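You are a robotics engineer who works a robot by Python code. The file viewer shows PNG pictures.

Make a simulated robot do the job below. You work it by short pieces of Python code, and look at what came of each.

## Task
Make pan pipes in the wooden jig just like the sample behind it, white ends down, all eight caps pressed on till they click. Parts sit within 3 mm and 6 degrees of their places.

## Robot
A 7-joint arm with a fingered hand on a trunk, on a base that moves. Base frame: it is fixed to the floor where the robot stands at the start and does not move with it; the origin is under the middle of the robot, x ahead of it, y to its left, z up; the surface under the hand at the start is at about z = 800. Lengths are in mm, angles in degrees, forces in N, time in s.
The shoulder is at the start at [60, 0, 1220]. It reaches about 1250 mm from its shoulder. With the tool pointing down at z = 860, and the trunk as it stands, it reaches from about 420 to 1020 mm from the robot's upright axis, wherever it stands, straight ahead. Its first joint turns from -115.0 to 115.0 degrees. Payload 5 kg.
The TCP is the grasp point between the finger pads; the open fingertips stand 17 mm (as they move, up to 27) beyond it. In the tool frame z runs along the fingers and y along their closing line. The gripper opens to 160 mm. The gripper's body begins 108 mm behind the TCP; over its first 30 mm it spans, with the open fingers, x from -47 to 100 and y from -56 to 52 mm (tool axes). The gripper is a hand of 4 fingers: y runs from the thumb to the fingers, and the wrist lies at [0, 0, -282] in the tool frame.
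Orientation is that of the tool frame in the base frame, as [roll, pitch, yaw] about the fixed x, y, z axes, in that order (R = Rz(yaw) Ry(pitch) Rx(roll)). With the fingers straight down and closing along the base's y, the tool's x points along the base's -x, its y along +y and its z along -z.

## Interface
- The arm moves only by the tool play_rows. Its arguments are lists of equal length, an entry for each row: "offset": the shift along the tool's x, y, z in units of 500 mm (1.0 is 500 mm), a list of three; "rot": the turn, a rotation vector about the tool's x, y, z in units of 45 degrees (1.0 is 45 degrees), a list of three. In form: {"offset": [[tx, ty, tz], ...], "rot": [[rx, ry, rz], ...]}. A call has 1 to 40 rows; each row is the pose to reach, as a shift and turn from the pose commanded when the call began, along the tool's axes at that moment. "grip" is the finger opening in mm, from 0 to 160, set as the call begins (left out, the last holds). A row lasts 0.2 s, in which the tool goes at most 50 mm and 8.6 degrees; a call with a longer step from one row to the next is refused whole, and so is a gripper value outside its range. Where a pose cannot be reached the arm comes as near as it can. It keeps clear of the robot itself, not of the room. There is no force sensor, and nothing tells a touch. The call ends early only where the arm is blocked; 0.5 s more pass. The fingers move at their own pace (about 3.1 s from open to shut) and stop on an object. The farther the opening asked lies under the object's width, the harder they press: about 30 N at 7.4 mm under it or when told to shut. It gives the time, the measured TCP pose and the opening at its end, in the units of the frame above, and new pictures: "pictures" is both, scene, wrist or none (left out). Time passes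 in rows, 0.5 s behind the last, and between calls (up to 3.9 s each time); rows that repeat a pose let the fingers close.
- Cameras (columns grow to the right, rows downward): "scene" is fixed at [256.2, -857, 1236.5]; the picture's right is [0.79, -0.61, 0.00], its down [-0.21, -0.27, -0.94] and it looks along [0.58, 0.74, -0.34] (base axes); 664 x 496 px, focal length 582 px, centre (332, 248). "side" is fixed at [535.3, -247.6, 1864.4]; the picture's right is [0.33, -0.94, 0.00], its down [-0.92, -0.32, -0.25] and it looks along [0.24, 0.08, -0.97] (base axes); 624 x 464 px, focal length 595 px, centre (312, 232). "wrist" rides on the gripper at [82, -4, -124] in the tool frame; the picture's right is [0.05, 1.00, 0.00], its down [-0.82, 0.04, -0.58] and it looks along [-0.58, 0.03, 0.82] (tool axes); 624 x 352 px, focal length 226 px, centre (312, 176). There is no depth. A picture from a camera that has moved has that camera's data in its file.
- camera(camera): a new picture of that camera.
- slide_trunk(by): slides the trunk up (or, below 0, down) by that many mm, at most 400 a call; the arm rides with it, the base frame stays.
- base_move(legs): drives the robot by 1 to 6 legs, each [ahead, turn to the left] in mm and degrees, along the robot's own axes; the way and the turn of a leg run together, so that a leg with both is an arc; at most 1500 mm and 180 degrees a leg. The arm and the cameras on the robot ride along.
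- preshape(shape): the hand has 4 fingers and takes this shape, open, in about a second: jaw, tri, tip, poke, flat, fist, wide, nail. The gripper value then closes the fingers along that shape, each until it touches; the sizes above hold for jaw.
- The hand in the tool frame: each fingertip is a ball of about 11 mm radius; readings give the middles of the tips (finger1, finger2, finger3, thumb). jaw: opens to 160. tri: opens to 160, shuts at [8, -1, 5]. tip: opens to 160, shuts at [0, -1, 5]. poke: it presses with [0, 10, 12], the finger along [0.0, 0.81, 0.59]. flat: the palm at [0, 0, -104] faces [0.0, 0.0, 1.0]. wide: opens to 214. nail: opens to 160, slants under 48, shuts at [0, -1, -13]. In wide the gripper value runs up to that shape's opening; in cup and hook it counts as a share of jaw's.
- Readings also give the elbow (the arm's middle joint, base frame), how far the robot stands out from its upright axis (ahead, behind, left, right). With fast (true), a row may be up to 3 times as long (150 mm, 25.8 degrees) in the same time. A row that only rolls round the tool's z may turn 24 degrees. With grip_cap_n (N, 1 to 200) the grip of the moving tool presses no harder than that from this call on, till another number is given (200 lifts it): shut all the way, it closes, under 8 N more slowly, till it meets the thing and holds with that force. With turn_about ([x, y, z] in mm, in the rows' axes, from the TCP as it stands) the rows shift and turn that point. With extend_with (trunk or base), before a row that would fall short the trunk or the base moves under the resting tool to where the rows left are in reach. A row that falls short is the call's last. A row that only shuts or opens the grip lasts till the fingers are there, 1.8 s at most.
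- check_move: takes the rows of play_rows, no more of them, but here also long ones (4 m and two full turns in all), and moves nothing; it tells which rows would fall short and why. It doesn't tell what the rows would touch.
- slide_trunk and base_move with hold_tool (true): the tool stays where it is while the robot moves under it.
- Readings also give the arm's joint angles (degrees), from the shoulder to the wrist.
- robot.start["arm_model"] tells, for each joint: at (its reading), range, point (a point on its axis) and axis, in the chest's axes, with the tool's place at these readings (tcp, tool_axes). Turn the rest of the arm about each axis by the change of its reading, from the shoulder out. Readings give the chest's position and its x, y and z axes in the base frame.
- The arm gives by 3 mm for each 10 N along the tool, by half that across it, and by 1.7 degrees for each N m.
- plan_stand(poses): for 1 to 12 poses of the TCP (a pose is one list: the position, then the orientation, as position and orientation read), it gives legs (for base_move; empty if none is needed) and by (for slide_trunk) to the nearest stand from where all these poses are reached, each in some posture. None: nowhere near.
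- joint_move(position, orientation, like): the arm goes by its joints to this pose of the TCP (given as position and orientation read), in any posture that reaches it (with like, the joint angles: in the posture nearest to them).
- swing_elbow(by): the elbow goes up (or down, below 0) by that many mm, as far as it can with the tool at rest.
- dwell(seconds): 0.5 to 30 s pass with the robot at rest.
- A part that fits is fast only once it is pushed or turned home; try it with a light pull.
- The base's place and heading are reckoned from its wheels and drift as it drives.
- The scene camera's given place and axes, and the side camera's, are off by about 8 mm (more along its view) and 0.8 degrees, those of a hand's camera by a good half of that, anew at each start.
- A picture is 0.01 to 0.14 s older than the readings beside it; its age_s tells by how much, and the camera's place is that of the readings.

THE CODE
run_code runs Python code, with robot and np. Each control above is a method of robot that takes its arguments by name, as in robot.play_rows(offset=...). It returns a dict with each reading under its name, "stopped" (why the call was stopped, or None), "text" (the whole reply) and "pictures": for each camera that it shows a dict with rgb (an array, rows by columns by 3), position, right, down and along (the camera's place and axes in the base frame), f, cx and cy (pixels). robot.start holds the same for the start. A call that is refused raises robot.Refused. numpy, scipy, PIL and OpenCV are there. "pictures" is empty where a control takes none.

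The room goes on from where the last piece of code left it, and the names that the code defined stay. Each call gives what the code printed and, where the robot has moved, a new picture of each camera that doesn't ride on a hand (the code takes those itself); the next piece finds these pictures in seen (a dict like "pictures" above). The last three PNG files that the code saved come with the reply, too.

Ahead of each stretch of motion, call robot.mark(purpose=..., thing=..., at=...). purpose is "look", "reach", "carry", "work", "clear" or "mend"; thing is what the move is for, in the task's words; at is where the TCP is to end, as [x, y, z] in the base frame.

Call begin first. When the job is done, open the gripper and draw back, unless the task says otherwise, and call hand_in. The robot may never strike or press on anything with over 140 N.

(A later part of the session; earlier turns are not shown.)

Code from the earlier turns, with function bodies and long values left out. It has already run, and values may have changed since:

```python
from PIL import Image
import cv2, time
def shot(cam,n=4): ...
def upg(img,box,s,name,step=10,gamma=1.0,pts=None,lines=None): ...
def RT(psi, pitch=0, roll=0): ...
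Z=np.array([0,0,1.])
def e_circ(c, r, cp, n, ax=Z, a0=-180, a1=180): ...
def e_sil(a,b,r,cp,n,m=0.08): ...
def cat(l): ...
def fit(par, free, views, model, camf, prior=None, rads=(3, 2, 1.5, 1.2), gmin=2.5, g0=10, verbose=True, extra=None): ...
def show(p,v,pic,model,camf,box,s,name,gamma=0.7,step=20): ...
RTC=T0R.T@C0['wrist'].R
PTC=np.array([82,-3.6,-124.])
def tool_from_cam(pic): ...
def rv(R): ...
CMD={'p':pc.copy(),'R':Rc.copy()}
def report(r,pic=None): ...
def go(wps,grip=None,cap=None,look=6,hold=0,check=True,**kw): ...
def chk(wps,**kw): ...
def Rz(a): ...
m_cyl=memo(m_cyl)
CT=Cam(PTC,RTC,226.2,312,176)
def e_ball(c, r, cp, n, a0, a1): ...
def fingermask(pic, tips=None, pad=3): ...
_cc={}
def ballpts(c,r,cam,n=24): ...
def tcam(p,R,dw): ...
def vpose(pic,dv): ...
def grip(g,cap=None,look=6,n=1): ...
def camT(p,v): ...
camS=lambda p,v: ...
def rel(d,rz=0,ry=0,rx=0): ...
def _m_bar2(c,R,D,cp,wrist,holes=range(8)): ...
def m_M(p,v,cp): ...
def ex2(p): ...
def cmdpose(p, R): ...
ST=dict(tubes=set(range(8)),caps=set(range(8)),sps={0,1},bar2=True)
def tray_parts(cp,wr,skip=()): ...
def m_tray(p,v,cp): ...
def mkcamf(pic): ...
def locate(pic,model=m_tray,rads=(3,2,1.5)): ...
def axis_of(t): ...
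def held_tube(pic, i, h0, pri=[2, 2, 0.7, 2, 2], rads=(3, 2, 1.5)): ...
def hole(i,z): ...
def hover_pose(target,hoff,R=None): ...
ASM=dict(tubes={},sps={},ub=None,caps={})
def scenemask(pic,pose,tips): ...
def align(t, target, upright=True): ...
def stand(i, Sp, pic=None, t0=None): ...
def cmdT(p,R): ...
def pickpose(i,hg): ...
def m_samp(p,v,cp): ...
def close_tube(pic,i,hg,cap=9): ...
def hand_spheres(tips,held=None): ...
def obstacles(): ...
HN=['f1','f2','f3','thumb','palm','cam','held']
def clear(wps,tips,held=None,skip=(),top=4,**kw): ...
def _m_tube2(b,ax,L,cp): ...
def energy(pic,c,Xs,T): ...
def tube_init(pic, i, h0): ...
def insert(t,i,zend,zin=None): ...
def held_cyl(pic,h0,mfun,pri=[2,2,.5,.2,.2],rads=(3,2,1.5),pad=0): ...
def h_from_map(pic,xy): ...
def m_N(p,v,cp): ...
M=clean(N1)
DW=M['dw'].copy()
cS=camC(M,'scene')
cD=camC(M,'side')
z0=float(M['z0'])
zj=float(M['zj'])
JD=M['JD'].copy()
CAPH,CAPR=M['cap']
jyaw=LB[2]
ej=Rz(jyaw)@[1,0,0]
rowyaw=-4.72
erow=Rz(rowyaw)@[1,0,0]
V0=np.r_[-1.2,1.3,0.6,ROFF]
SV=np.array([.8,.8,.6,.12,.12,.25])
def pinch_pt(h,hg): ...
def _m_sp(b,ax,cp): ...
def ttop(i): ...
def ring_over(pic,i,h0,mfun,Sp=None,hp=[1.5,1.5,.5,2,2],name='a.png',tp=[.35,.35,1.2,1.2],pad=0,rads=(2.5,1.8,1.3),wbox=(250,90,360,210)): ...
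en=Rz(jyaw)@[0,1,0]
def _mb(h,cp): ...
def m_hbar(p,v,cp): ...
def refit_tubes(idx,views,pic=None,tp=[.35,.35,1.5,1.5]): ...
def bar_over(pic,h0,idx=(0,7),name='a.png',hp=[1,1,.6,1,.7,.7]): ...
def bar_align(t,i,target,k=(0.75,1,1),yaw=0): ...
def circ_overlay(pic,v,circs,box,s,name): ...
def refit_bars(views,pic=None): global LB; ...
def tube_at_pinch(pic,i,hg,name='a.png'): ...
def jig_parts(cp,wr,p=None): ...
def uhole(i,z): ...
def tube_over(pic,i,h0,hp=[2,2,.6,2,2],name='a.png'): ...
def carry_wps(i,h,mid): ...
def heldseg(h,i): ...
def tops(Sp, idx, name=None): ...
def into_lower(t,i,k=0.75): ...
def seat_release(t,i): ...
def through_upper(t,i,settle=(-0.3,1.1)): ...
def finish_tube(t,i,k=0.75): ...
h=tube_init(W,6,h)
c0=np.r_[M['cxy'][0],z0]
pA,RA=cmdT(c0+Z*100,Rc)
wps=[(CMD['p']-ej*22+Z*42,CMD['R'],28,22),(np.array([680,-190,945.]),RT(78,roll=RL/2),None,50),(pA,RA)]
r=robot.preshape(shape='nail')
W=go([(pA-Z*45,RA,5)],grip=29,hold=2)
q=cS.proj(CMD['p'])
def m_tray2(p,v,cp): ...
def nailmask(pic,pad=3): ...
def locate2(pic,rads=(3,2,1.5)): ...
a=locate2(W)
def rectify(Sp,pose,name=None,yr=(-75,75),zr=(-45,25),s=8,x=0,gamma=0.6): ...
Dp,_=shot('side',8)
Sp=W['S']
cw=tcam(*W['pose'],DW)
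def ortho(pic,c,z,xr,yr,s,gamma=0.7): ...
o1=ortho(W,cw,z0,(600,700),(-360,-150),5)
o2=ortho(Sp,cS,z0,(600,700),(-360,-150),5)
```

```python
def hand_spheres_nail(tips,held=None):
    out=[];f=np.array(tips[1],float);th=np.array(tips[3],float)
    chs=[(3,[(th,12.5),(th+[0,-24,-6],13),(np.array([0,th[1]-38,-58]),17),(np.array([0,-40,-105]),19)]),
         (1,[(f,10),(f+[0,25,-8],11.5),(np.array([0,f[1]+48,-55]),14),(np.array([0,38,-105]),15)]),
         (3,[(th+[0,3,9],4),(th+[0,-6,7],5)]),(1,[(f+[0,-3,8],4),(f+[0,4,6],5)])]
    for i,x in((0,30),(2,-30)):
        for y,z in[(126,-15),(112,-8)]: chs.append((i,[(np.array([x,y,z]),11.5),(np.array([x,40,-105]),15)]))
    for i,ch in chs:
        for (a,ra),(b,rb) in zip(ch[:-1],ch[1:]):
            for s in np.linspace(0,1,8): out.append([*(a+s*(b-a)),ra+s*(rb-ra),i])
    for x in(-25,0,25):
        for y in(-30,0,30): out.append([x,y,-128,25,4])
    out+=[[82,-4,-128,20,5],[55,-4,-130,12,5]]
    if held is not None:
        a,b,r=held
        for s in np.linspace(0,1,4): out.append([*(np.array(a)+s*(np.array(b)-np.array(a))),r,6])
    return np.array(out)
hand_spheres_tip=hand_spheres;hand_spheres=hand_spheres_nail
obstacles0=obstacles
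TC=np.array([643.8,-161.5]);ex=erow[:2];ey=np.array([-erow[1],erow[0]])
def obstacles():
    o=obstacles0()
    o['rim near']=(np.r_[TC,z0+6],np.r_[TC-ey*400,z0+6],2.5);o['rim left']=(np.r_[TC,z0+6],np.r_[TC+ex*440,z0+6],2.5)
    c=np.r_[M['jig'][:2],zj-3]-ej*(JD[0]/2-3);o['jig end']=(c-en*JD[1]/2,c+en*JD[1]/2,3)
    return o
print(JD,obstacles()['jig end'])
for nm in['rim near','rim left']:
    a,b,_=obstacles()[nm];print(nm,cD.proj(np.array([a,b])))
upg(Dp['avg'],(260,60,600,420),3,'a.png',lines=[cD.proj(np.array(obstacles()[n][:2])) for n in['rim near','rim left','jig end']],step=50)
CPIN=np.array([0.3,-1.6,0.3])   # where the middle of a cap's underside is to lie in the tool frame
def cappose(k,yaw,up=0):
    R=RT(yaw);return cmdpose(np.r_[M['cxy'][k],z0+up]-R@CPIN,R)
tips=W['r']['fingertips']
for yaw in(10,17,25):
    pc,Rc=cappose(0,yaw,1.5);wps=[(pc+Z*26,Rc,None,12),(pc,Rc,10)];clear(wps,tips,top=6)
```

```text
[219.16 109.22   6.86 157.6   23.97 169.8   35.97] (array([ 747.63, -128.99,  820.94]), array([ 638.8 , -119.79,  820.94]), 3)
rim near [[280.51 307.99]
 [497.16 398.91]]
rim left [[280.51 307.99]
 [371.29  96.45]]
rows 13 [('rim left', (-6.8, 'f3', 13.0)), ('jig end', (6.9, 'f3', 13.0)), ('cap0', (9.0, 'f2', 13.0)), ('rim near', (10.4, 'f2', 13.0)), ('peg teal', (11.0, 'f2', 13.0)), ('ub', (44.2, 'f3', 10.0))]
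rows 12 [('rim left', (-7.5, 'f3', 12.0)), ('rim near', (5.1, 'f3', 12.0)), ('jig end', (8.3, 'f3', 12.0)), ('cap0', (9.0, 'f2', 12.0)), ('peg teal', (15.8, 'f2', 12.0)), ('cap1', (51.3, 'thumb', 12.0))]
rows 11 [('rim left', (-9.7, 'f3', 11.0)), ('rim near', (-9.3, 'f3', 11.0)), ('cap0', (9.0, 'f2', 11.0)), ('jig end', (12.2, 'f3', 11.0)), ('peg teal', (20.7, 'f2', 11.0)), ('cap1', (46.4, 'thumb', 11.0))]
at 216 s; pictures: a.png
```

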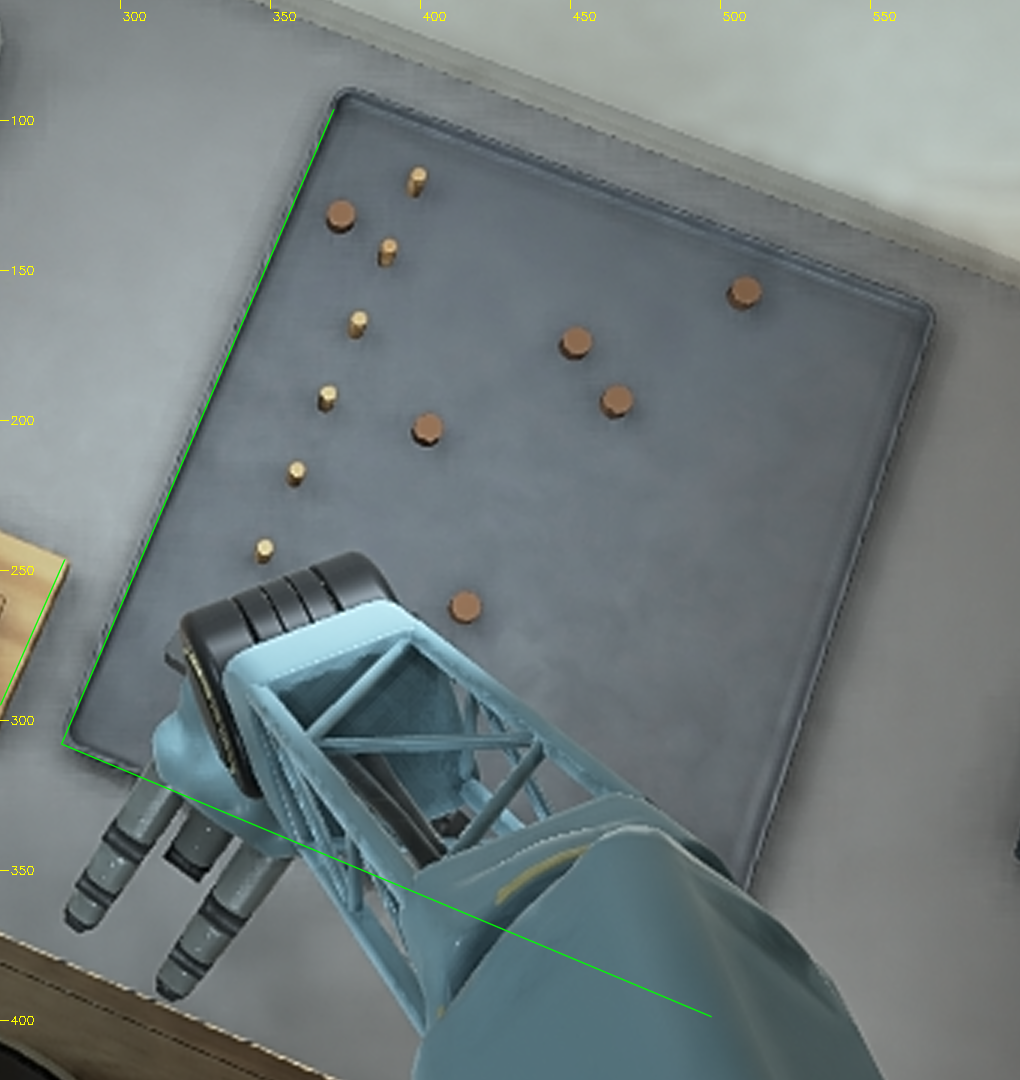

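```python
def static_clear(p,R,tips,caps,droop=((126,-15),),skip=()):
    hs=hand_spheres_nail(tips);hs=hs[~np.isin(hs[:,4],(0,2))];ex_=[]
    for i,x in((0,30),(2,-30)):
        for y,z in droop:
            for s in np.linspace(0,1,14): ex_.append([x,y+s*(40-y),z+s*(-105-z),11.5+3.5*s,i])
    hs=np.vstack([hs,ex_]);P=p+hs[:,:3]@R.T;res={};old=ST['caps'];ST['caps']=set(caps)
    try: ob=obstacles()
    finally: ST['caps']=old
    for n,(a,b,r) in ob.items():
        if n in skip: continue
        d=b-a;s=np.clip((P-a)@d/(d@d),0,1);ds=np.linalg.norm(P-a-s[:,None]*d,axis=1)-r-hs[:,3];j=ds.argmin();res[n]=(round(float(ds[j]),1),HN[int(hs[j,4])])
    wd=(1128+0.065*(P[:,1]+250)-P[:,0]-hs[:,3]);j=wd.argmin();res['wall']=(round(float(wd[j]),1),HN[int(hs[j,4])])
    return sorted(res.items(),key=lambda x:x[1][0])[:2]
for k in range(8):
    print('cap',k,M['cxy'][k])
    for yaw in (range(-10,80,10) if k in(0,4) else range(20,100,10) if k!=1 else range(0,100,10)):
        R=RT(yaw);p=np.r_[M['cxy'][k],z0]-R@CPIN
        rest=[j for j in range(8) if j>k]
        print('  ',yaw,static_clear(p,R,tips,rest),'| droop',static_clear(p,R,tips,rest,droop=((112,-8),(100,-8)))[0])
```

```text
cap 0 [ 666.42 -275.07]
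   -10 [('peg teal', (-4.3, 'f2')), ('rim left', (1.9, 'f3'))] | droop ('rim left', (-11.5, 'f3'))
   0 [('peg teal', (3.5, 'f2')), ('rim near', (4.3, 'f1'))] | droop ('rim left', (-9.1, 'f3'))
   10 [('rim left', (6.8, 'f3')), ('jig end', (6.8, 'f3'))] | droop ('rim left', (-8.2, 'f3'))
   20 [('rim near', (3.6, 'f2')), ('rim left', (5.5, 'f3'))] | droop ('rim left', (-8.9, 'f3'))
   30 [('rim near', (0.1, 'f2')), ('rim left', (6.7, 'f3'))] | droop ('rim near', (-11.5, 'f3'))
   40 [('rim near', (-2.1, 'f2')), ('rim left', (21.6, 'f3'))] | droop ('rim near', (-2.1, 'f2'))
   50 [('rim near', (-3.4, 'f2')), ('cap1', (25.1, 'thumb'))] | droop ('rim near', (-3.4, 'f2'))
   60 [('rim near', (-4.3, 'f2')), ('cap1', (17.2, 'thumb'))] | droop ('rim near', (-4.3, 'f2'))
   70 [('rim near', (-4.8, 'f2')), ('cap1', (11.0, 'thumb'))] | droop ('rim near', (-4.8, 'f2'))
cap 1 [ 744.51 -285.06]
   0 [('peg orange', (-8.5, 'f2')), ('rim left', (-0.4, 'f1'))] | droop ('rim left', (-11.5, 'f3'))
   10 [('peg orange', (-13.7, 'f2')), ('rim left', (-4.6, 'f1'))] | droop ('peg orange', (-13.7, 'f2'))
   20 [('peg orange', (-5.8, 'f2')), ('rim left', (0.7, 'f1'))] | droop ('rim left', (-11.5, 'f3'))
   30 [('rim left', (-2.2, 'f3')), ('rim near', (2.3, 'f1'))] | droop ('rim left', (-9.2, 'f3'))
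   40 [('rim near', (-4.7, 'f1')), ('rim left', (-4.3, 'f3'))] | droop ('rim near', (-4.2, 'f1'))
   50 [('rim near', (0.2, 'f1')), ('rim left', (4.9, 'f3'))] | droop ('rim near', (-11.6, 'f1'))
   60 [('rim near', (-1.7, 'f3')), ('peg teal', (10.7, 'f2'))] | droop ('rim near', (-8.6, 'f1'))
   70 [('rim near', (-3.6, 'f3')), ('peg teal', (18.3, 'f2'))] | droop ('rim near', (-8.8, 'f1'))
   80 [('rim near', (2.6, 'f3')), ('peg teal', (24.7, 'f3'))] | droop ('rim near', (-11.7, 'f3'))
   90 [('rim near', (3.0, 'f1')), ('peg purple', (27.3, 'thumb'))] | droop ('rim near', (-11.7, 'f1'))
cap 2 [ 794.21 -364.14]
   20 [('peg purple', (-8.3, 'f3')), ('peg orange', (7.3, 'f1'))] | droop ('peg purple', (-7.7, 'f3'))
   30 [('peg orange', (3.5, 'f3')), ('peg purple', (12.3, 'f3'))] | droop ('peg purple', (10.7, 'f3'))
   40 [('peg orange', (-5.1, 'f3')), ('peg purple', (32.1, 'f3'))] | droop ('peg orange', (6.5, 'f3'))
   50 [('peg orange', (15.2, 'f3')), ('peg teal', (24.6, 'f3'))] | droop ('peg orange', (17.4, 'f3'))
   60 [('rim near', (25.6, 'f1')), ('peg teal', (28.2, 'f3'))] | droop ('peg orange', (36.0, 'f3'))
   70 [('rim near', (22.9, 'f1')), ('peg teal', (44.0, 'f3'))] | droop ('rim near', (35.2, 'f1'))
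   80 [('rim near', (23.9, 'f1')), ('cap3', (56.0, 'thumb'))] | droop ('rim near', (36.8, 'f1'))
   90 [('rim near', (24.1, 'f3')), ('cap3', (48.3, 'thumb'))] | droop ('rim near', (36.9, 'f3'))
cap 3 [ 894.1  -313.06]
   20 [('rim left', (-4.5, 'f3')), ('peg pink', (5.5, 'f2'))] | droop ('peg green', (-5.8, 'f1'))
   30 [('rim left', (-1.5, 'f3')), ('peg purple', (9.5, 'f1'))] | droop ('peg green', (2.6, 'f1'))
   40 [('peg purple', (-11.0, 'f1')), ('rim left', (6.7, 'f3'))] | droop ('peg purple', (-5.6, 'f1'))
   50 [('peg purple', (1.7, 'f1')), ('peg green', (13.6, 'f3'))] | droop ('peg green', (-1.9, 'f3'))
   60 [('peg purple', (4.1, 'f3')), ('peg green', (14.0, 'f3'))] | droop ('peg green', (-3.9, 'f3'))
   70 [('peg purple', (-12.3, 'f3')), ('peg green', (22.2, 'f3'))] | droop ('peg purple', (-5.8, 'f3'))
   80 [('peg purple', (7.2, 'f3')), ('peg orange', (28.0, 'f3'))] | droop ('peg purple', (7.0, 'f3'))
   90 [('peg purple', (27.7, 'f3')), ('peg orange', (38.9, 'f3'))] | droop ('peg purple', (25.9, 'f3'))
cap 4 [1012.11 -222.96]
   -10 [('peg blue', (-7.0, 'thumb')), ('rim left', (-6.7, 'f2'))] | droop ('peg blue', (-7.0, 'thumb'))
   0 [('rim left', (-6.7, 'f2')), ('peg blue', (-0.7, 'thumb'))] | droop ('rim left', (-6.7, 'f2'))
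   10 [('rim left', (-5.8, 'f2')), ('peg blue', (5.2, 'thumb'))] | droop ('rim left', (-5.8, 'f2'))
   20 [('rim left', (-4.4, 'f2')), ('peg yellow', (2.4, 'thumb'))] | droop ('rim left', (-4.4, 'f2'))
   30 [('peg yellow', (-6.3, 'thumb')), ('rim left', (-3.8, 'f2'))] | droop ('peg yellow', (-6.3, 'thumb'))
   40 [('peg yellow', (-15.2, 'thumb')), ('rim left', (-2.5, 'f2'))] | droop ('peg yellow', (-15.2, 'thumb'))
   50 [('peg yellow', (-10.2, 'thumb')), ('rim left', (-0.5, 'f2'))] | droop ('peg yellow', (-10.2, 'thumb'))
   60 [('rim left', (-4.1, 'f1')), ('peg yellow', (-1.4, 'thumb'))] | droop ('rim left', (-4.4, 'f1'))
   70 [('peg yellow', (7.1, 'thumb')), ('rim left', (8.5, 'f2'))] | droop ('peg yellow', (7.1, 'thumb'))
cap 5 [ 976.  -384.9]
   20 [('peg red', (0.7, 'f3')), ('peg pink', (12.9, 'f1'))] | droop ('peg red', (9.9, 'f3'))
   30 [('peg red', (-7.7, 'f3')), ('cap6', (23.7, 'thumb'))] | droop ('peg red', (2.2, 'f3'))
   40 [('peg red', (13.8, 'f3')), ('peg pink', (15.1, 'f3'))] | droop ('peg red', (15.0, 'f3'))
   50 [('peg pink', (15.2, 'f3')), ('cap6', (32.5, 'f2'))] | droop ('peg pink', (26.9, 'f3'))
   60 [('cap6', (28.5, 'f2')), ('peg pink', (31.4, 'f3'))] | droop ('cap6', (28.5, 'f2'))
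   70 [('cap6', (24.2, 'f2')), ('peg pink', (52.8, 'f3'))] | droop ('cap6', (24.2, 'f2'))
   80 [('cap6', (19.8, 'f2')), ('wall', (59.0, 'thumb'))] | droop ('cap6', (19.8, 'f2'))
   90 [('cap6', (15.3, 'f2')), ('wall', (58.8, 'thumb'))] | droop ('cap6', (15.3, 'f2'))
cap 6 [ 947.11 -418.12]
   20 [('peg red', (20.7, 'f3')), ('peg pink', (39.5, 'f3'))] | droop ('peg red', (32.4, 'f3'))
   30 [('peg pink', (30.8, 'f3')), ('peg red', (36.4, 'f3'))] | droop ('peg red', (42.3, 'f3'))
   40 [('peg pink', (36.1, 'f3')), ('cap7', (41.0, 'thumb'))] | droop ('cap7', (41.0, 'thumb'))
   50 [('cap7', (37.0, 'thumb')), ('peg pink', (52.2, 'f3'))] | droop ('cap7', (37.0, 'thumb'))
   60 [('cap7', (36.0, 'thumb')), ('peg green', (68.2, 'f3'))] | droop ('cap7', (36.0, 'thumb'))
   70 [('cap7', (38.2, 'thumb')), ('peg green', (85.4, 'f3'))] | droop ('cap7', (38.2, 'thumb'))
   80 [('cap7', (43.2, 'thumb')), ('wall', (85.7, 'thumb'))] | droop ('cap7', (43.2, 'thumb'))
   90 [('cap7', (50.2, 'thumb')), ('wall', (85.5, 'thumb'))] | droop ('cap7', (50.2, 'thumb'))
cap 7 [1040.67 -476.49]
   20 [('wall', (12.9, 'palm')), ('peg yellow', (71.1, 'f3'))] | droop ('wall', (12.9, 'palm'))
   30 [('wall', (10.7, 'palm')), ('peg blue', (77.5, 'f3'))] | droop ('wall', (10.7, 'palm'))
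   40 [('wall', (8.6, 'thumb')), ('peg blue', (86.6, 'f3'))] | droop ('wall', (8.6, 'thumb'))
   50 [('wall', (0.9, 'thumb')), ('peg blue', (102.4, 'f3'))] | droop ('wall', (0.9, 'thumb'))
   60 [('wall', (-5.2, 'thumb')), ('peg red', (117.2, 'f3'))] | droop ('wall', (-5.2, 'thumb'))
   70 [('wall', (-9.4, 'thumb')), ('peg red', (135.7, 'f3'))] | droop ('wall', (-9.4, 'thumb'))
   80 [('wall', (-11.7, 'thumb')), ('peg red', (156.9, 'f3'))] | droop ('wall', (-11.7, 'thumb'))
   90 [('wall', (-11.9, 'thumb')), ('peg red', (177.2, 'f3'))] | droop ('wall', (-11.9, 'thumb'))
at 216 s; pictures: none, as the robot has not moved
```

```python
def _m_cap(b,ax,cp):
    b=np.asarray(b,float);t=b+ax*CAPH
    l=[e_sil(b,t,CAPR,cp,5,0.15),e_circ(b,CAPR,cp,12,ax,-72,72),e_circ(t,CAPR,cp,10,ax,-70,70),e_circ(t,CAPR,cp,10,ax,110,250)]
    return l,[('cyl',b,t,CAPR)]
def held_cap(pic,h0,pri=[2,2,.5,.3,.3],rads=(3,2,1.5),pad=0,name='a.png'):
    pic['mask']=nailmask(pic,pad=pad)
    def mod(p,v,cp):
        h=p['h'];l,s=_m_cap(h[:3],axis_of(h[3:])*[1,1,-1],cp);return (*cat(l),s)
    a=fit({'h':h0},['h'],{'w':pic},mod,camT,{'h':(h0,pri)},rads=rads);print('cap in tool',a['h'],a['_sd']['h'])
    if name: show(a,'w',pic,mod,camT,(245,135,365,215),9,name)
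    return a['h']
pc,Rc=cappose(0,13,2.0)
W=go([(pc+Z*24,Rc,None,12),(pc,Rc,9)])
W['S']=shot('scene',8)[0]
a=locate2(W);h=h_from_map(W,M['cxy'][0]);print('map',h)
h=held_cap(W,h)
q=cS.proj(CMD['p']);upg(W['S']['avg'],(q[0]-90,q[1]-80,q[0]+60,q[1]+30),7,'b.png',gamma=0.7);
```

```text
Traceback (most recent call last):
  File "code117", line 13, in <module>
    W=go([(pc+Z*24,Rc,None,12),(pc,Rc,9)])
  File "code10", line 63, in go
    LOG.append((CMD['p'].copy(),CMD['R'].copy(),r,None if pic is None else tool_from_cam(pic)))
                                                                           ~~~~~~~~~~~~~^^^^^
  File "code10", line 17, in tool_from_cam
    c=mk(pic);R=c.R@RTC.T;return c.pos-R@PTC,R
  File "code5", line 57, in mk
    def mk(p): return Cam(p['position'],ortho(np.array([p['right'],p['down'],p['along']]).T),p['f'],p['cx'],p['cy'])
                                        ~~~~~^^^^^^^^^^^^^^^^^^^^^^^^^^^^^^^^^^^^^^^^^^^^^^^
TypeError: ortho() missing 5 required positional arguments: 'c', 'z', 'xr', 'yr', and 's'
at 219 s; pictures: scene, side
```

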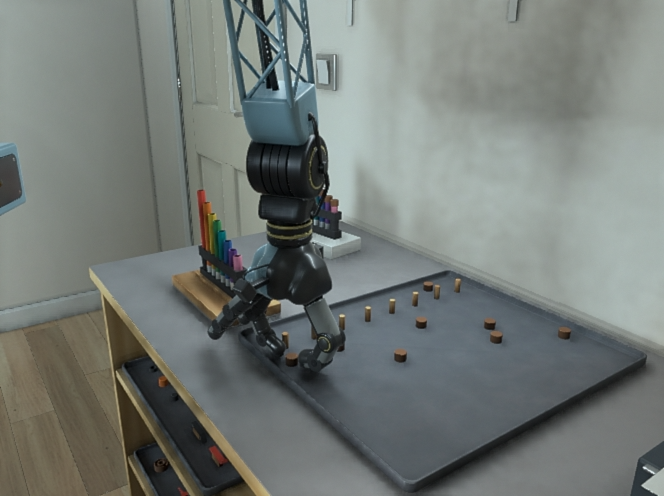

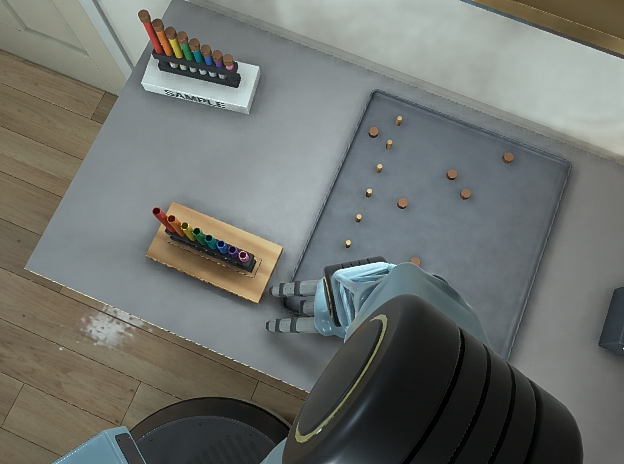

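```python
orthoview=ortho
def ortho(A):
    u,_,vt=np.linalg.svd(A);return u@vt
W,_=shot('wrist',8);W['cmd']=(CMD['p'].copy(),CMD['R'].copy());W['r']={'fingertips':tips}
p_,R_=tool_from_cam(W);print(p_-CMD['p'],rv(R_@CMD['R'].T))
W['S']=shot('scene',8)[0]
a=locate2(W);h=h_from_map(W,M['cxy'][0]);print('map',h)
h=held_cap(W,h)
q=cS.proj(CMD['p']);upg(W['S']['avg'],(q[0]-90,q[1]-80,q[0]+60,q[1]+30),7,'b.png',gamma=0.7);
```

```text
[1.27 0.39 0.53] [0.27 0.13 0.22]
{'w': (193, 0.22)}
true-cmd [-0.11  0.12  2.43  0.43  0.14  0.29] [0.15 0.08 0.17 0.08 0.04 0.03]
map [ 1.01 -0.25  3.98 -0.08  0.34]
{'w': (42, 0.2)}
cap in tool [ 1.29 -0.11  3.48 -0.14  0.3 ] [0.25 0.07 0.41 0.28 0.29]
at 219 s; pictures: a.png, b.png
```

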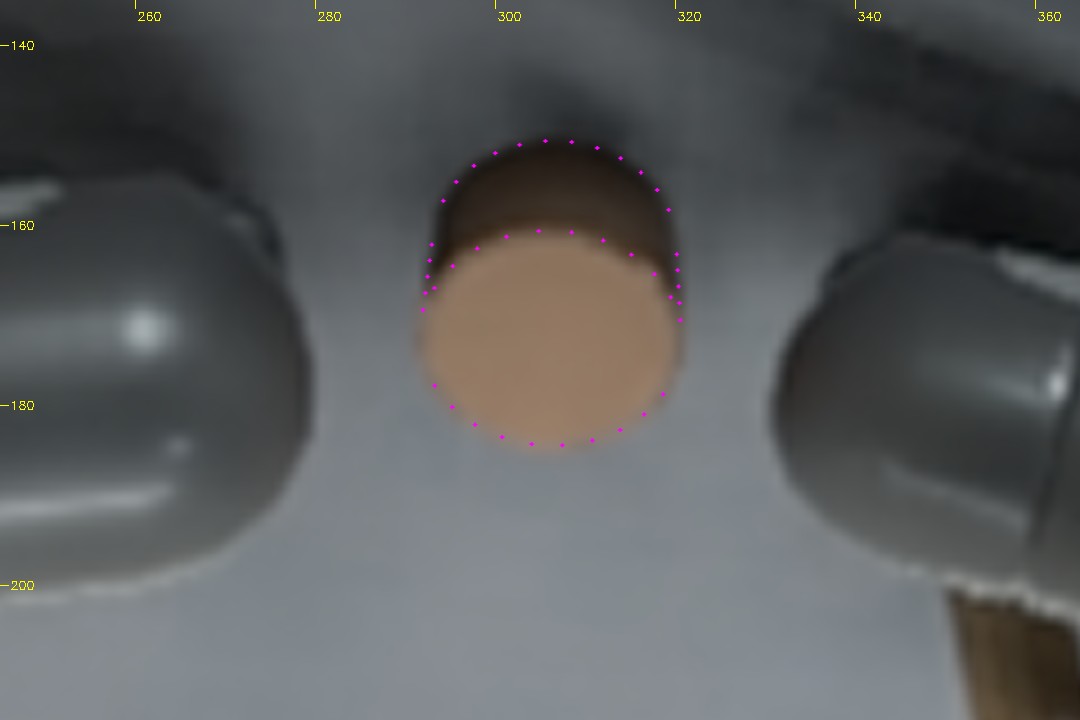

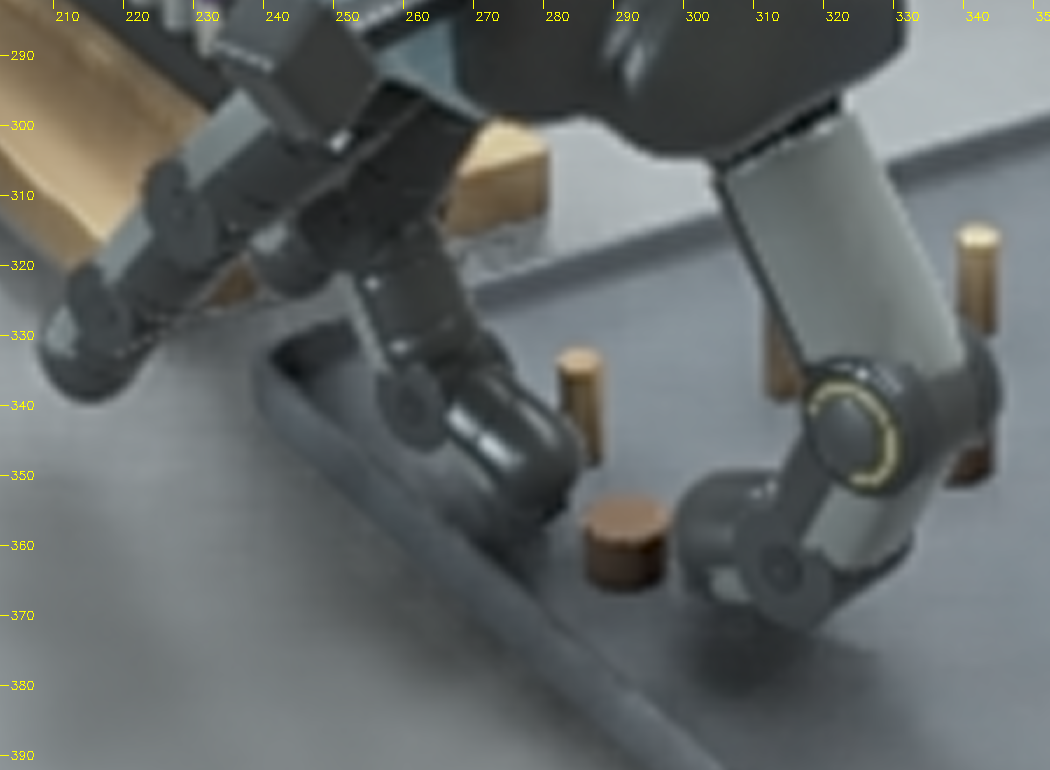

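```python
P_,R_=W['pose']
ls=[]
for y0,y1 in((-27,-19.5),(17.5,25)):
    for z in(0,):
        ls.append(cS.proj(P_+np.array([[4,y0,z],[4,y1,z],[-4,y1,z],[-4,y0,z],[4,y0,z]])@R_.T))
o1=upg(W['S']['avg'],(262,335,322,380),16,None,gamma=0.5,lines=ls);o0=upg(W['S']['avg'],(262,335,322,380),16,None,gamma=0.5)
Image.fromarray(np.vstack([o0,o1])).save('a.png')
upg(W['avg'],(180,100,430,260),4.5,'b.png',gamma=0.5);
```

```text
at 219 s; pictures: a.png, b.png
```

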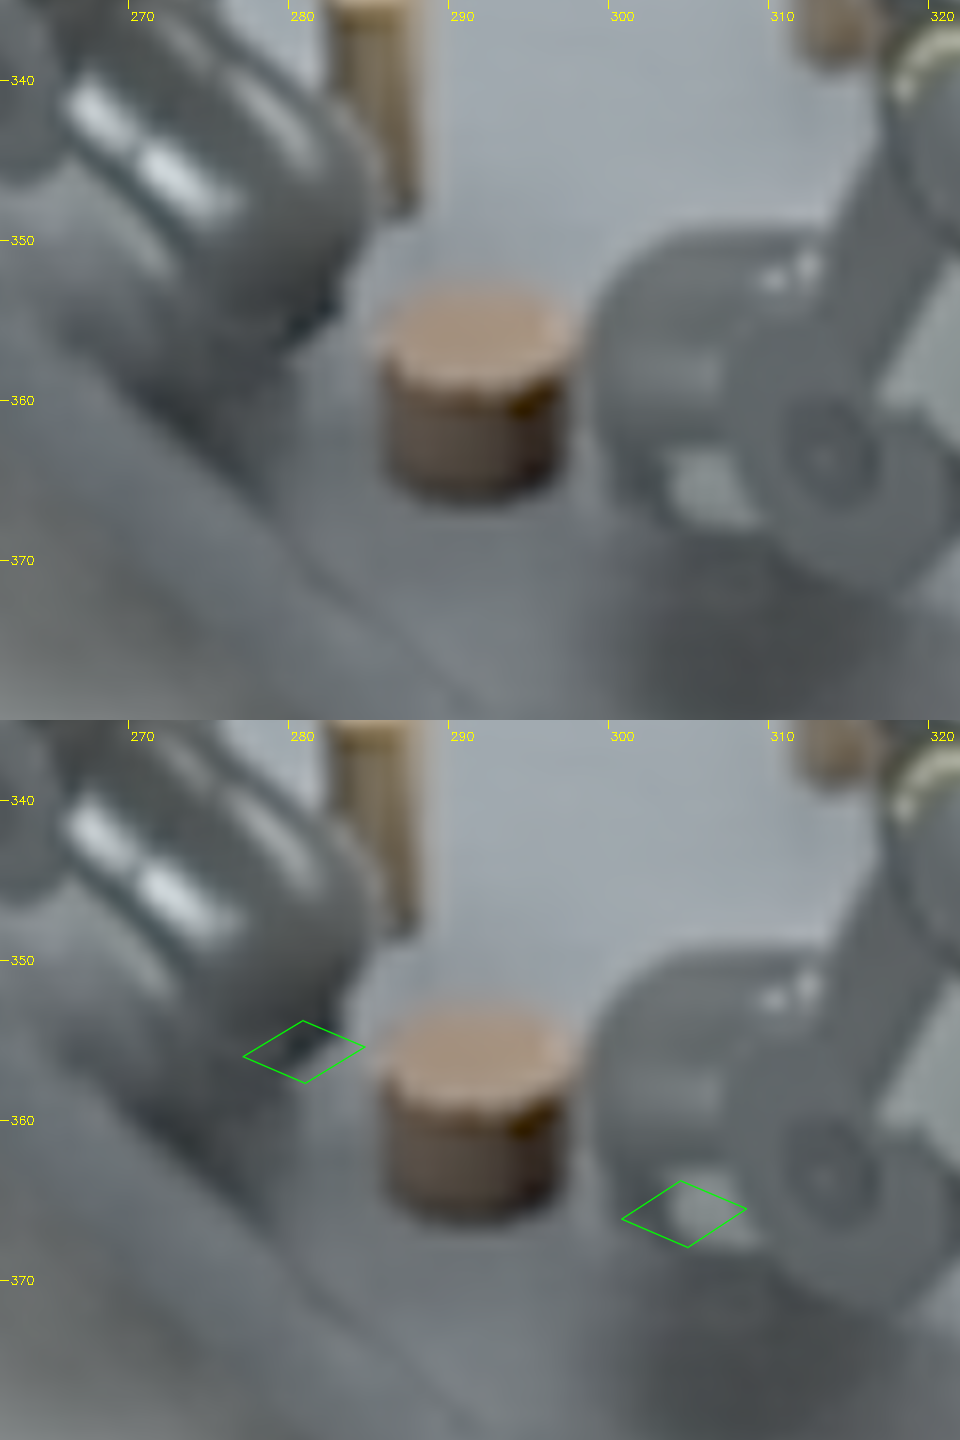

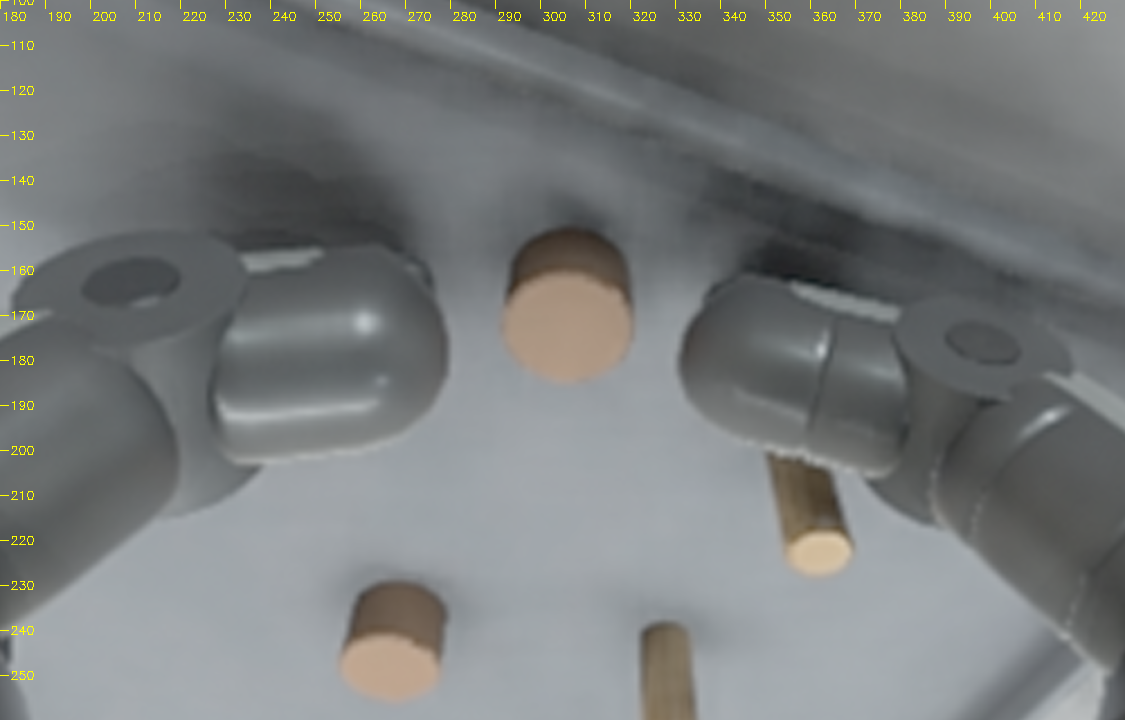

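```python
W1=go([rel([0.8,0.5,4.3])])
h1=held_cap(W1,h-[0.8,0.5,4.0,0,0],pri=[1,1,1,.3,.3],name=None)
W2=grip(0,cap=5)
h2=held_cap(W2,h1,pri=[1.5,1.5,.6,2,2],name=None)
o=[upg(w['avg'],(245,135,365,215),5,None,gamma=0.7) for w in(W1,W2)]
if W2['r']['finger_gap']<19.5:
    robot.mark(purpose='carry',thing='cap for the pink tube',at=ttop(7).tolist())
    W=go([(CMD['p']+Z*32,CMD['R'],8)])
    h=held_cap(W,h2,pri=[2,2,2,5,5],name='b.png');o.append(upg(W['avg'],(245,135,365,215),5,None,gamma=0.7))
    W['S']=shot('scene',10)[0];q=cS.proj(CMD['p']);upg(W['S']['avg'],(q[0]-90,q[1]-60,q[0]+60,q[1]+40),7,'c.png',gamma=0.7)
Image.fromarray(np.vstack(o)).save('a.png')
```

```text
rows 1 t=220.0 gap=30.0 stopped=None | cmd [ 666.57 -274.44  803.85] | read-cmd [-1.17  0.34  0.95] [0.31 0.09 0.4 ] | cam-cmd [0.16 0.91 1.26] [0.35 0.2  0.32]
  tips [[30.2, 125.6, -15.1], [0.3, 24.7, -11.9], [-29.6, 125.2, -14.7], [0.1, -28.1, -13.8]] q [-12.4, 47.2, 13.7, 124.7, -47.8, 13.3, -74.0] chest [130.6, -105.6, 1221.1]
{'w': (42, 0.22)}
cap in tool [ 0.19 -0.81 -1.99 -0.05  0.25] [0.35 0.07 0.55 0.28 0.28]
t=221.5 gap=13.7 stopped=None | cmd [ 666.57 -274.44  803.85] | read-cmd [-1.67  0.64  2.05] [0.43 0.01 0.5 ] | cam-cmd [-0.05  1.39  0.7 ] [ 0.63 -0.03  0.59]
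  tips [[30.6, 114.6, -7.5], [0.0, 14.9, -12.3], [-30.3, 118.6, -10.1], [0.3, -22.0, -13.7]] q [-12.2, 47.1, 13.9, 124.8, -47.7, 13.3, -74.1] chest [130.5, -105.5, 1221.2]
{'w': (30, 0.18)}
cap in tool [ 0.51 -1.72 -2.51 -0.86  0.08] [0.32 0.13 0.5  0.68 0.96]
rows 5 t=223.2 gap=13.1 stopped=None | cmd [ 666.57 -274.44  835.85] | read-cmd [ 0.73 -0.06  2.65] [-0.08 -0.   -0.1 ] | cam-cmd [0.8  0.98 1.57] [-0.21 -0.03 -0.05]
  tips [[29.6, 101.6, 1.7], [0.0, 14.9, -12.3], [-29.9, 101.2, 1.9], [0.3, -22.0, -13.7]] q [-10.0, 43.6, 16.9, 125.8, -45.9, 16.5, -75.3] chest [130.4, -105.6, 1221.1]
{'w': (31, 0.14)}
cap in tool [ 0.24 -2.12 -2.37 -1.2   2.09] [0.41 0.14 0.6  0.77 1.17]
at 223 s; pictures: scene, side, b.png, c.png, a.png
```

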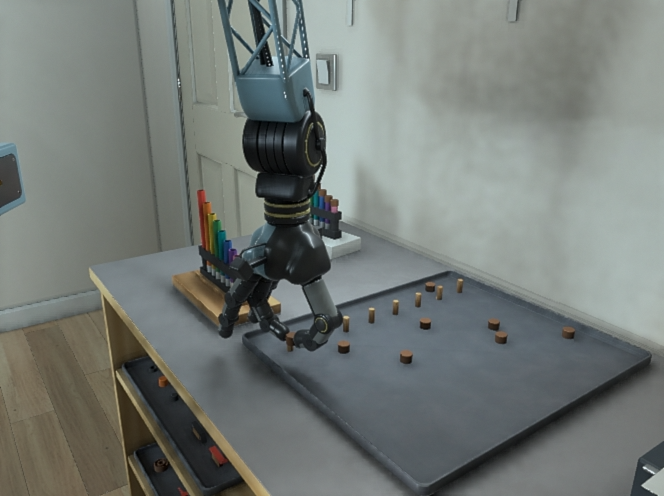

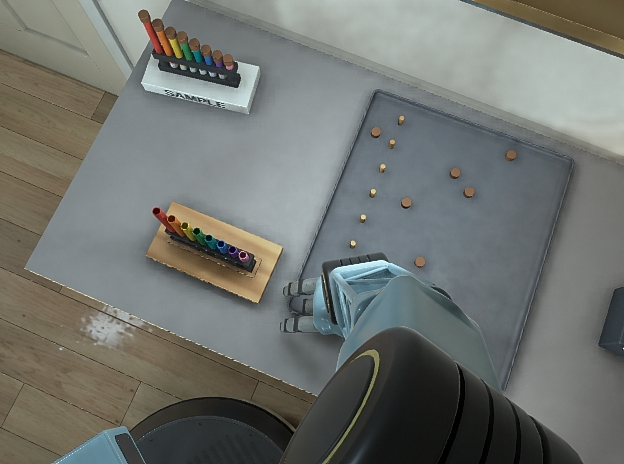

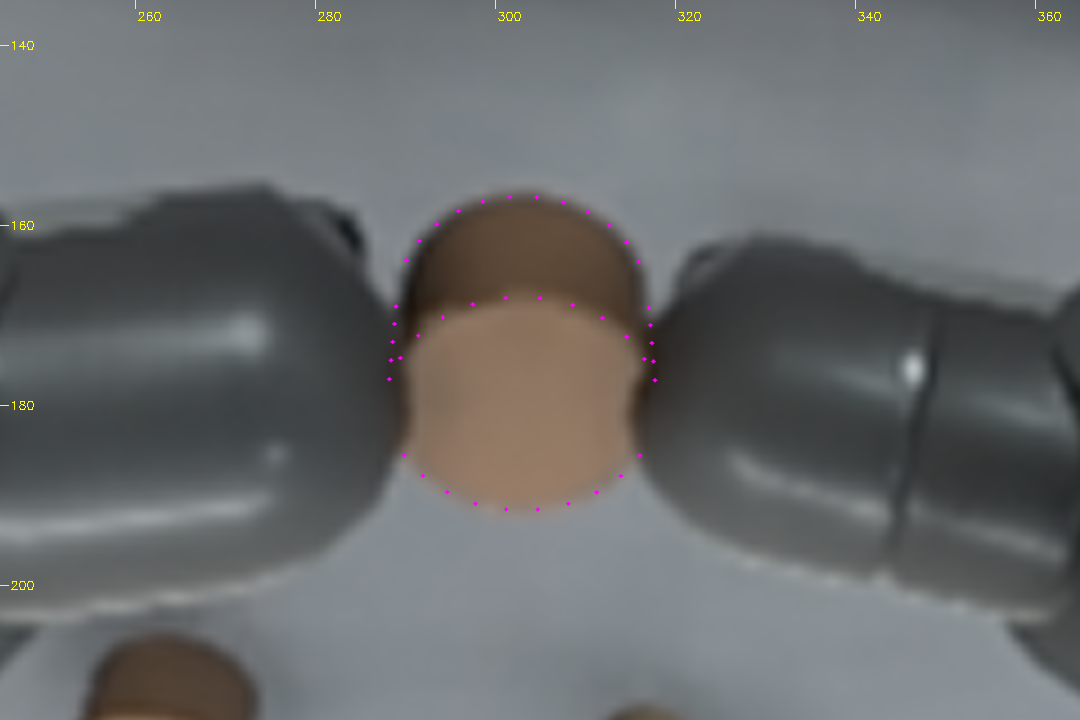

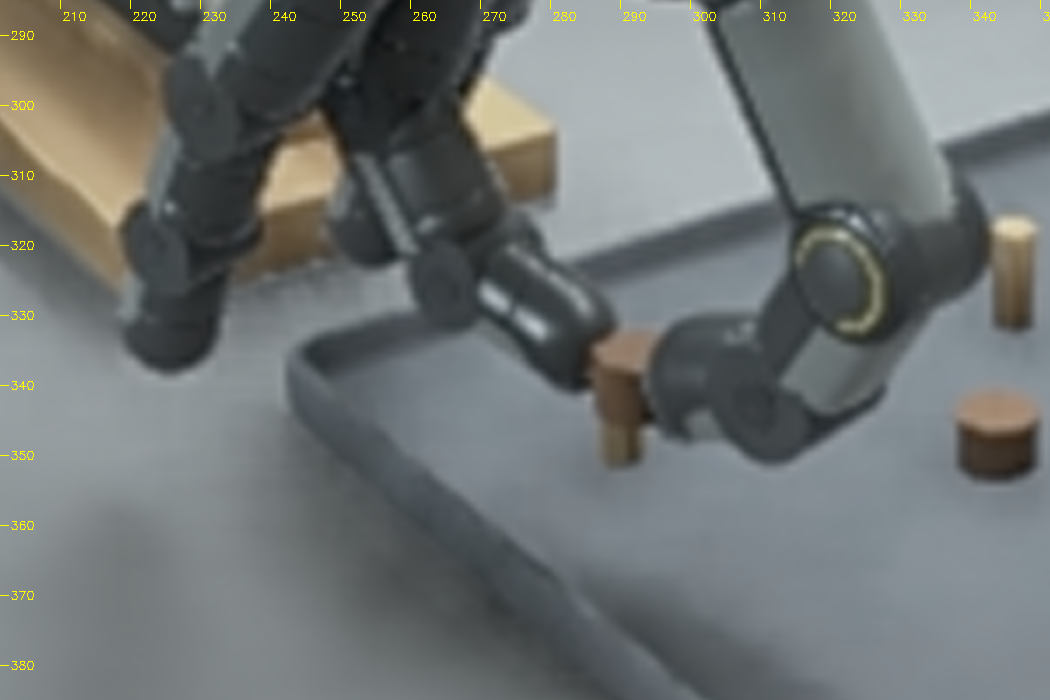

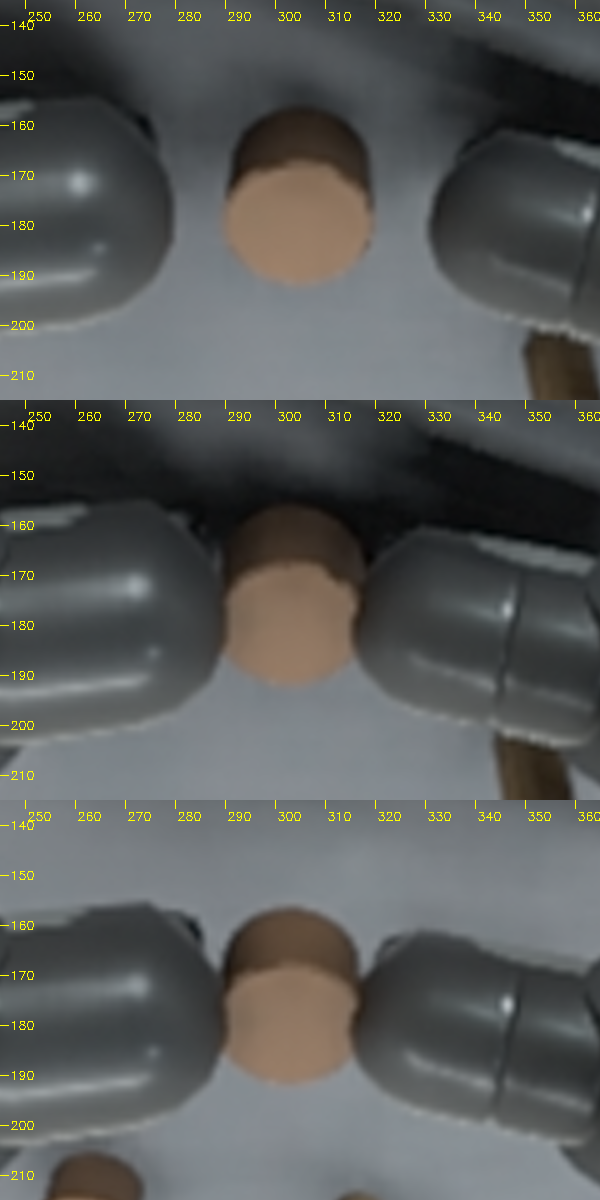

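```python
ST['caps'].discard(0)
fingermask_tip=fingermask;scenemask_tip=scenemask
def fingermask(pic,tips=None,pad=3): return nailmask(pic,pad)
def scenemask(pic,pose,tips):
    m=np.zeros((496,664),np.uint8);p,R=pose
    for i,t in enumerate(tips):
        t=np.array(t,float)
        if i==3: chs=[[(t,13),(t+[0,-24,-6],15),(np.array([0,t[1]-40,-58]),17),(np.array([0,-40,-105]),17)],[(t+[0,3,9],5),(t+[0,-6,7],7)]]
        elif i==1: chs=[[(t,10.5),(t+[0,25,-8],13),(np.array([0,t[1]+48,-55]),15),(np.array([0,38,-105]),15)],[(t+[0,-3,8],5),(t+[0,4,6],7)]]
        else: chs=[[(t,13),(np.array([t[0],48,-105]),17)]]
        for ch in chs:
            for (a,ra),(b,rb) in zip(ch[:-1],ch[1:]):
                for s in np.linspace(0,1,12): cv2.fillPoly(m,[ballpts(p+R@(a+s*(b-a)),ra+s*(rb-ra),cS,12).round().astype(np.int32)],1)
    for c,rr in[([0,0,-150],48),([0,30,-135],32),([0,-30,-135],32),([82,-4,-128],22)]: cv2.fillPoly(m,[ballpts(p+R@np.array(c,float),rr,cS,16).round().astype(np.int32)],1)
    return m>0
TRAYC=np.array([850.,-380.])
def tmove(xy,g): return (np.asarray(xy)-TRAYC)@Rz(g[2])[:2,:2].T+TRAYC+g[:2]
def refit_tray(views,g0,name=None):
    def mod(p,v,cp):
        l=[];s=[]
        for xy in tmove(M['txy'],p['g']): a=m_cyl([*xy,z0],Z,24,4.5,cp);l+=a[0];s+=a[1]
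        for k in ST['caps']: a=m_cyl([*tmove(M['cxy'][k],p['g']),z0],Z,CAPH,CAPR,cp);l+=a[0];s+=a[1]
        return (*cat(l),s)
    cf=lambda p,v: cS if v=='s' else cD
    a=fit({'g':g0},['g'],views,mod,cf,{'g':(g0,[5,5,2])},rads=(4,3,2,1.5));print('tray moved',a['g'],a['_sd']['g'])
    if name: Image.fromarray(np.hstack([show(a,'s',views['s'],mod,cf,(270,270,590,380),3,None),show(a,'d',views['d'],mod,cf,(340,100,540,285),330/185,None)[:330]])).save(name)
    return a['g']
Sp=W['S'];Sp['mask']=scenemask(Sp,vpose(W,V0),W['r']['fingertips']);Dp=shot('side',8)[0]
Dp['mask']=np.zeros((464,624),bool);Dp['mask'][252:,:400]=True;Dp['mask'][272:]=True
g=refit_tray({'s':Sp,'d':Dp},np.array([2.,-7.,0.2]),'a.png')
```

```text
{'s': (321, 0.2), 'd': (288, 0.21)}
tray moved [ 3.72 -7.57  1.13] [0.06 0.06 0.03]
at 223 s; pictures: a.png
```

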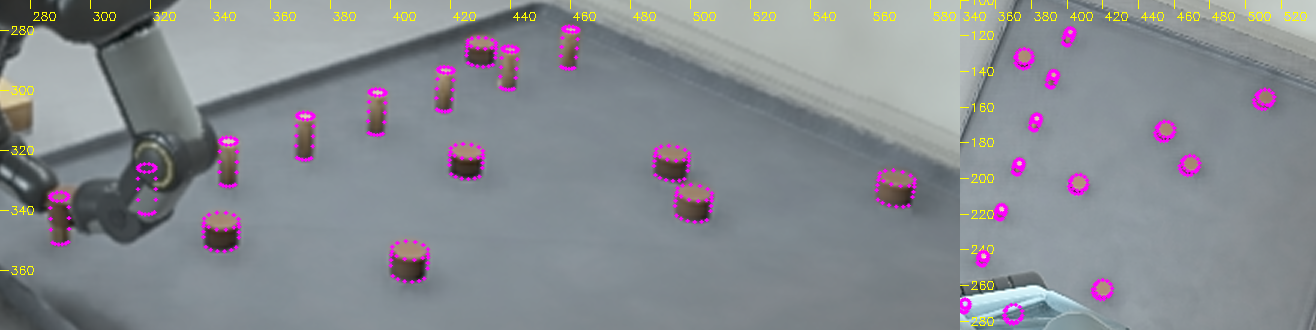

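```python
def apply_tray(g):
    global TC,erow,ex,ey,rowyaw
    M['txy']=tmove(M['txy'],g);M['cxy']=tmove(M['cxy'],g);TC=tmove(TC,g);rowyaw+=g[2];erow=Rz(rowyaw)@[1,0,0];ex=erow[:2];ey=np.array([-ex[1],ex[0]])
apply_tray(g);TRAYMOVES=[g]
for i in range(8): ASM['tubes'][i]=np.r_[hole(i,0)[:2],0,0]
def capseg(h): ax=axis_of(h[3:])*[1,1,-1];return (h[:3]+ax*3,h[:3]+ax*9,8.7)
Rcap=RT(jyaw,roll=-1.0)
print('lean at jig',np.degrees(Rz(jyaw).T@Rcap@(axis_of(h[3:])*[1,1,-1]))[:2])
tips=W['r']['fingertips']
ph,Rh=hover_pose(ttop(7)+Z*10,h[:3],Rcap)
wps=[(np.array([672,-245,895.]),RT(30),None,40),(ph-ej*35+Z*16,Rh,None,20),(ph,Rh,16)]
m=clear(wps,tips,held=capseg(h),top=6);chk(wps)
if m>3:
    W=go(wps)
    t=ring_over(W,7,h,_m_cap,hp=[.7,.7,.6,1.5,1.5],tp=[.5,.5,1,1],wbox=(250,110,360,220))
```

```text
lean at jig [1.2  1.09]
rows 14 [('jig pink', (1.1, 'held', 14.0)), ('jig purple', (7.2, 'held', 14.0)), ('peg teal', (21.7, 'f2', 0.0)), ('jig blue', (22.2, 'held', 14.0)), ('rim left', (22.3, 'f3', 0.0)), ('jig end', (22.7, 'f3', 0.0))]
14 every row is in reach
fingertips at the last pose, as now bent (base frame): [[592.0, -106.0, 914.0], [680.0, -83.0, 927.0], [597.0, -46.0, 914.0], [717.0, -86.0, 928.0]]
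at 223 s; pictures: scene, side
```

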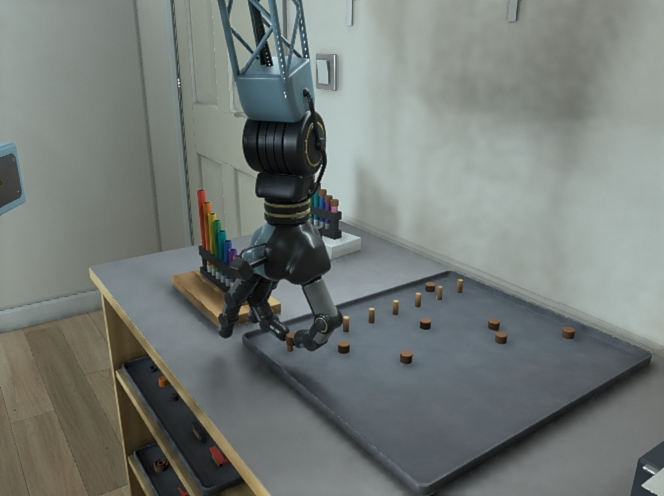

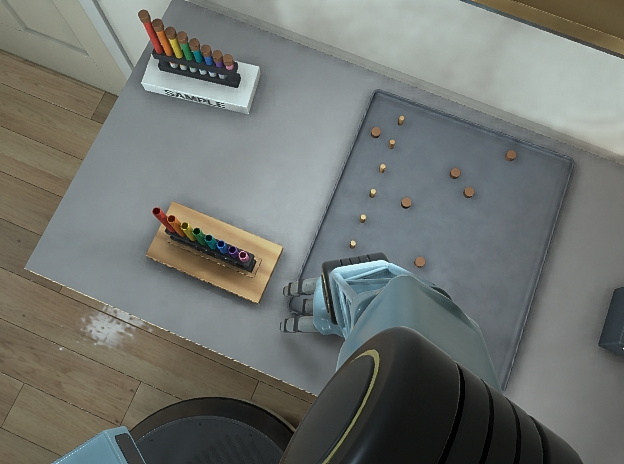

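```python
W=go(wps)
t=ring_over(W,7,h,_m_cap,hp=[.7,.7,.6,1.5,1.5],tp=[.5,.5,1,1],wbox=(250,110,360,220))
```

```text
rows 14 t=226.3 gap=13.1 stopped=None | cmd [695.83 -85.14 912.99] | read-cmd [-0.13  0.14  2.71] [-0.    0.25 -0.17] | cam-cmd [1.47 2.62 0.63] [-0.1   0.1  -0.17]
  tips [[29.6, 101.6, 1.7], [0.0, 14.9, -12.3], [-29.9, 101.2, 1.9], [0.3, -22.0, -13.7]] q [-9.8, 43.6, 43.8, 124.1, -54.6, 35.8, -120.5] chest [130.7, -105.3, 1221.1]
{'w': (192, 0.26), 's': (182, 0.27)}
true-cmd [-0.03  0.55  1.58  0.04  0.34 -0.21] held [ 0.08 -2.38 -2.34  0.74  2.21] sd [0.21 0.13 0.27 0.61 0.79]
tube top rel hole [0.53 0.3 ] | ring bottom rel tube top (along,across,up) [-1.03 -1.7  10.78] lean [-0.66  1.02]
at 226 s; pictures: scene, side, a.png
```

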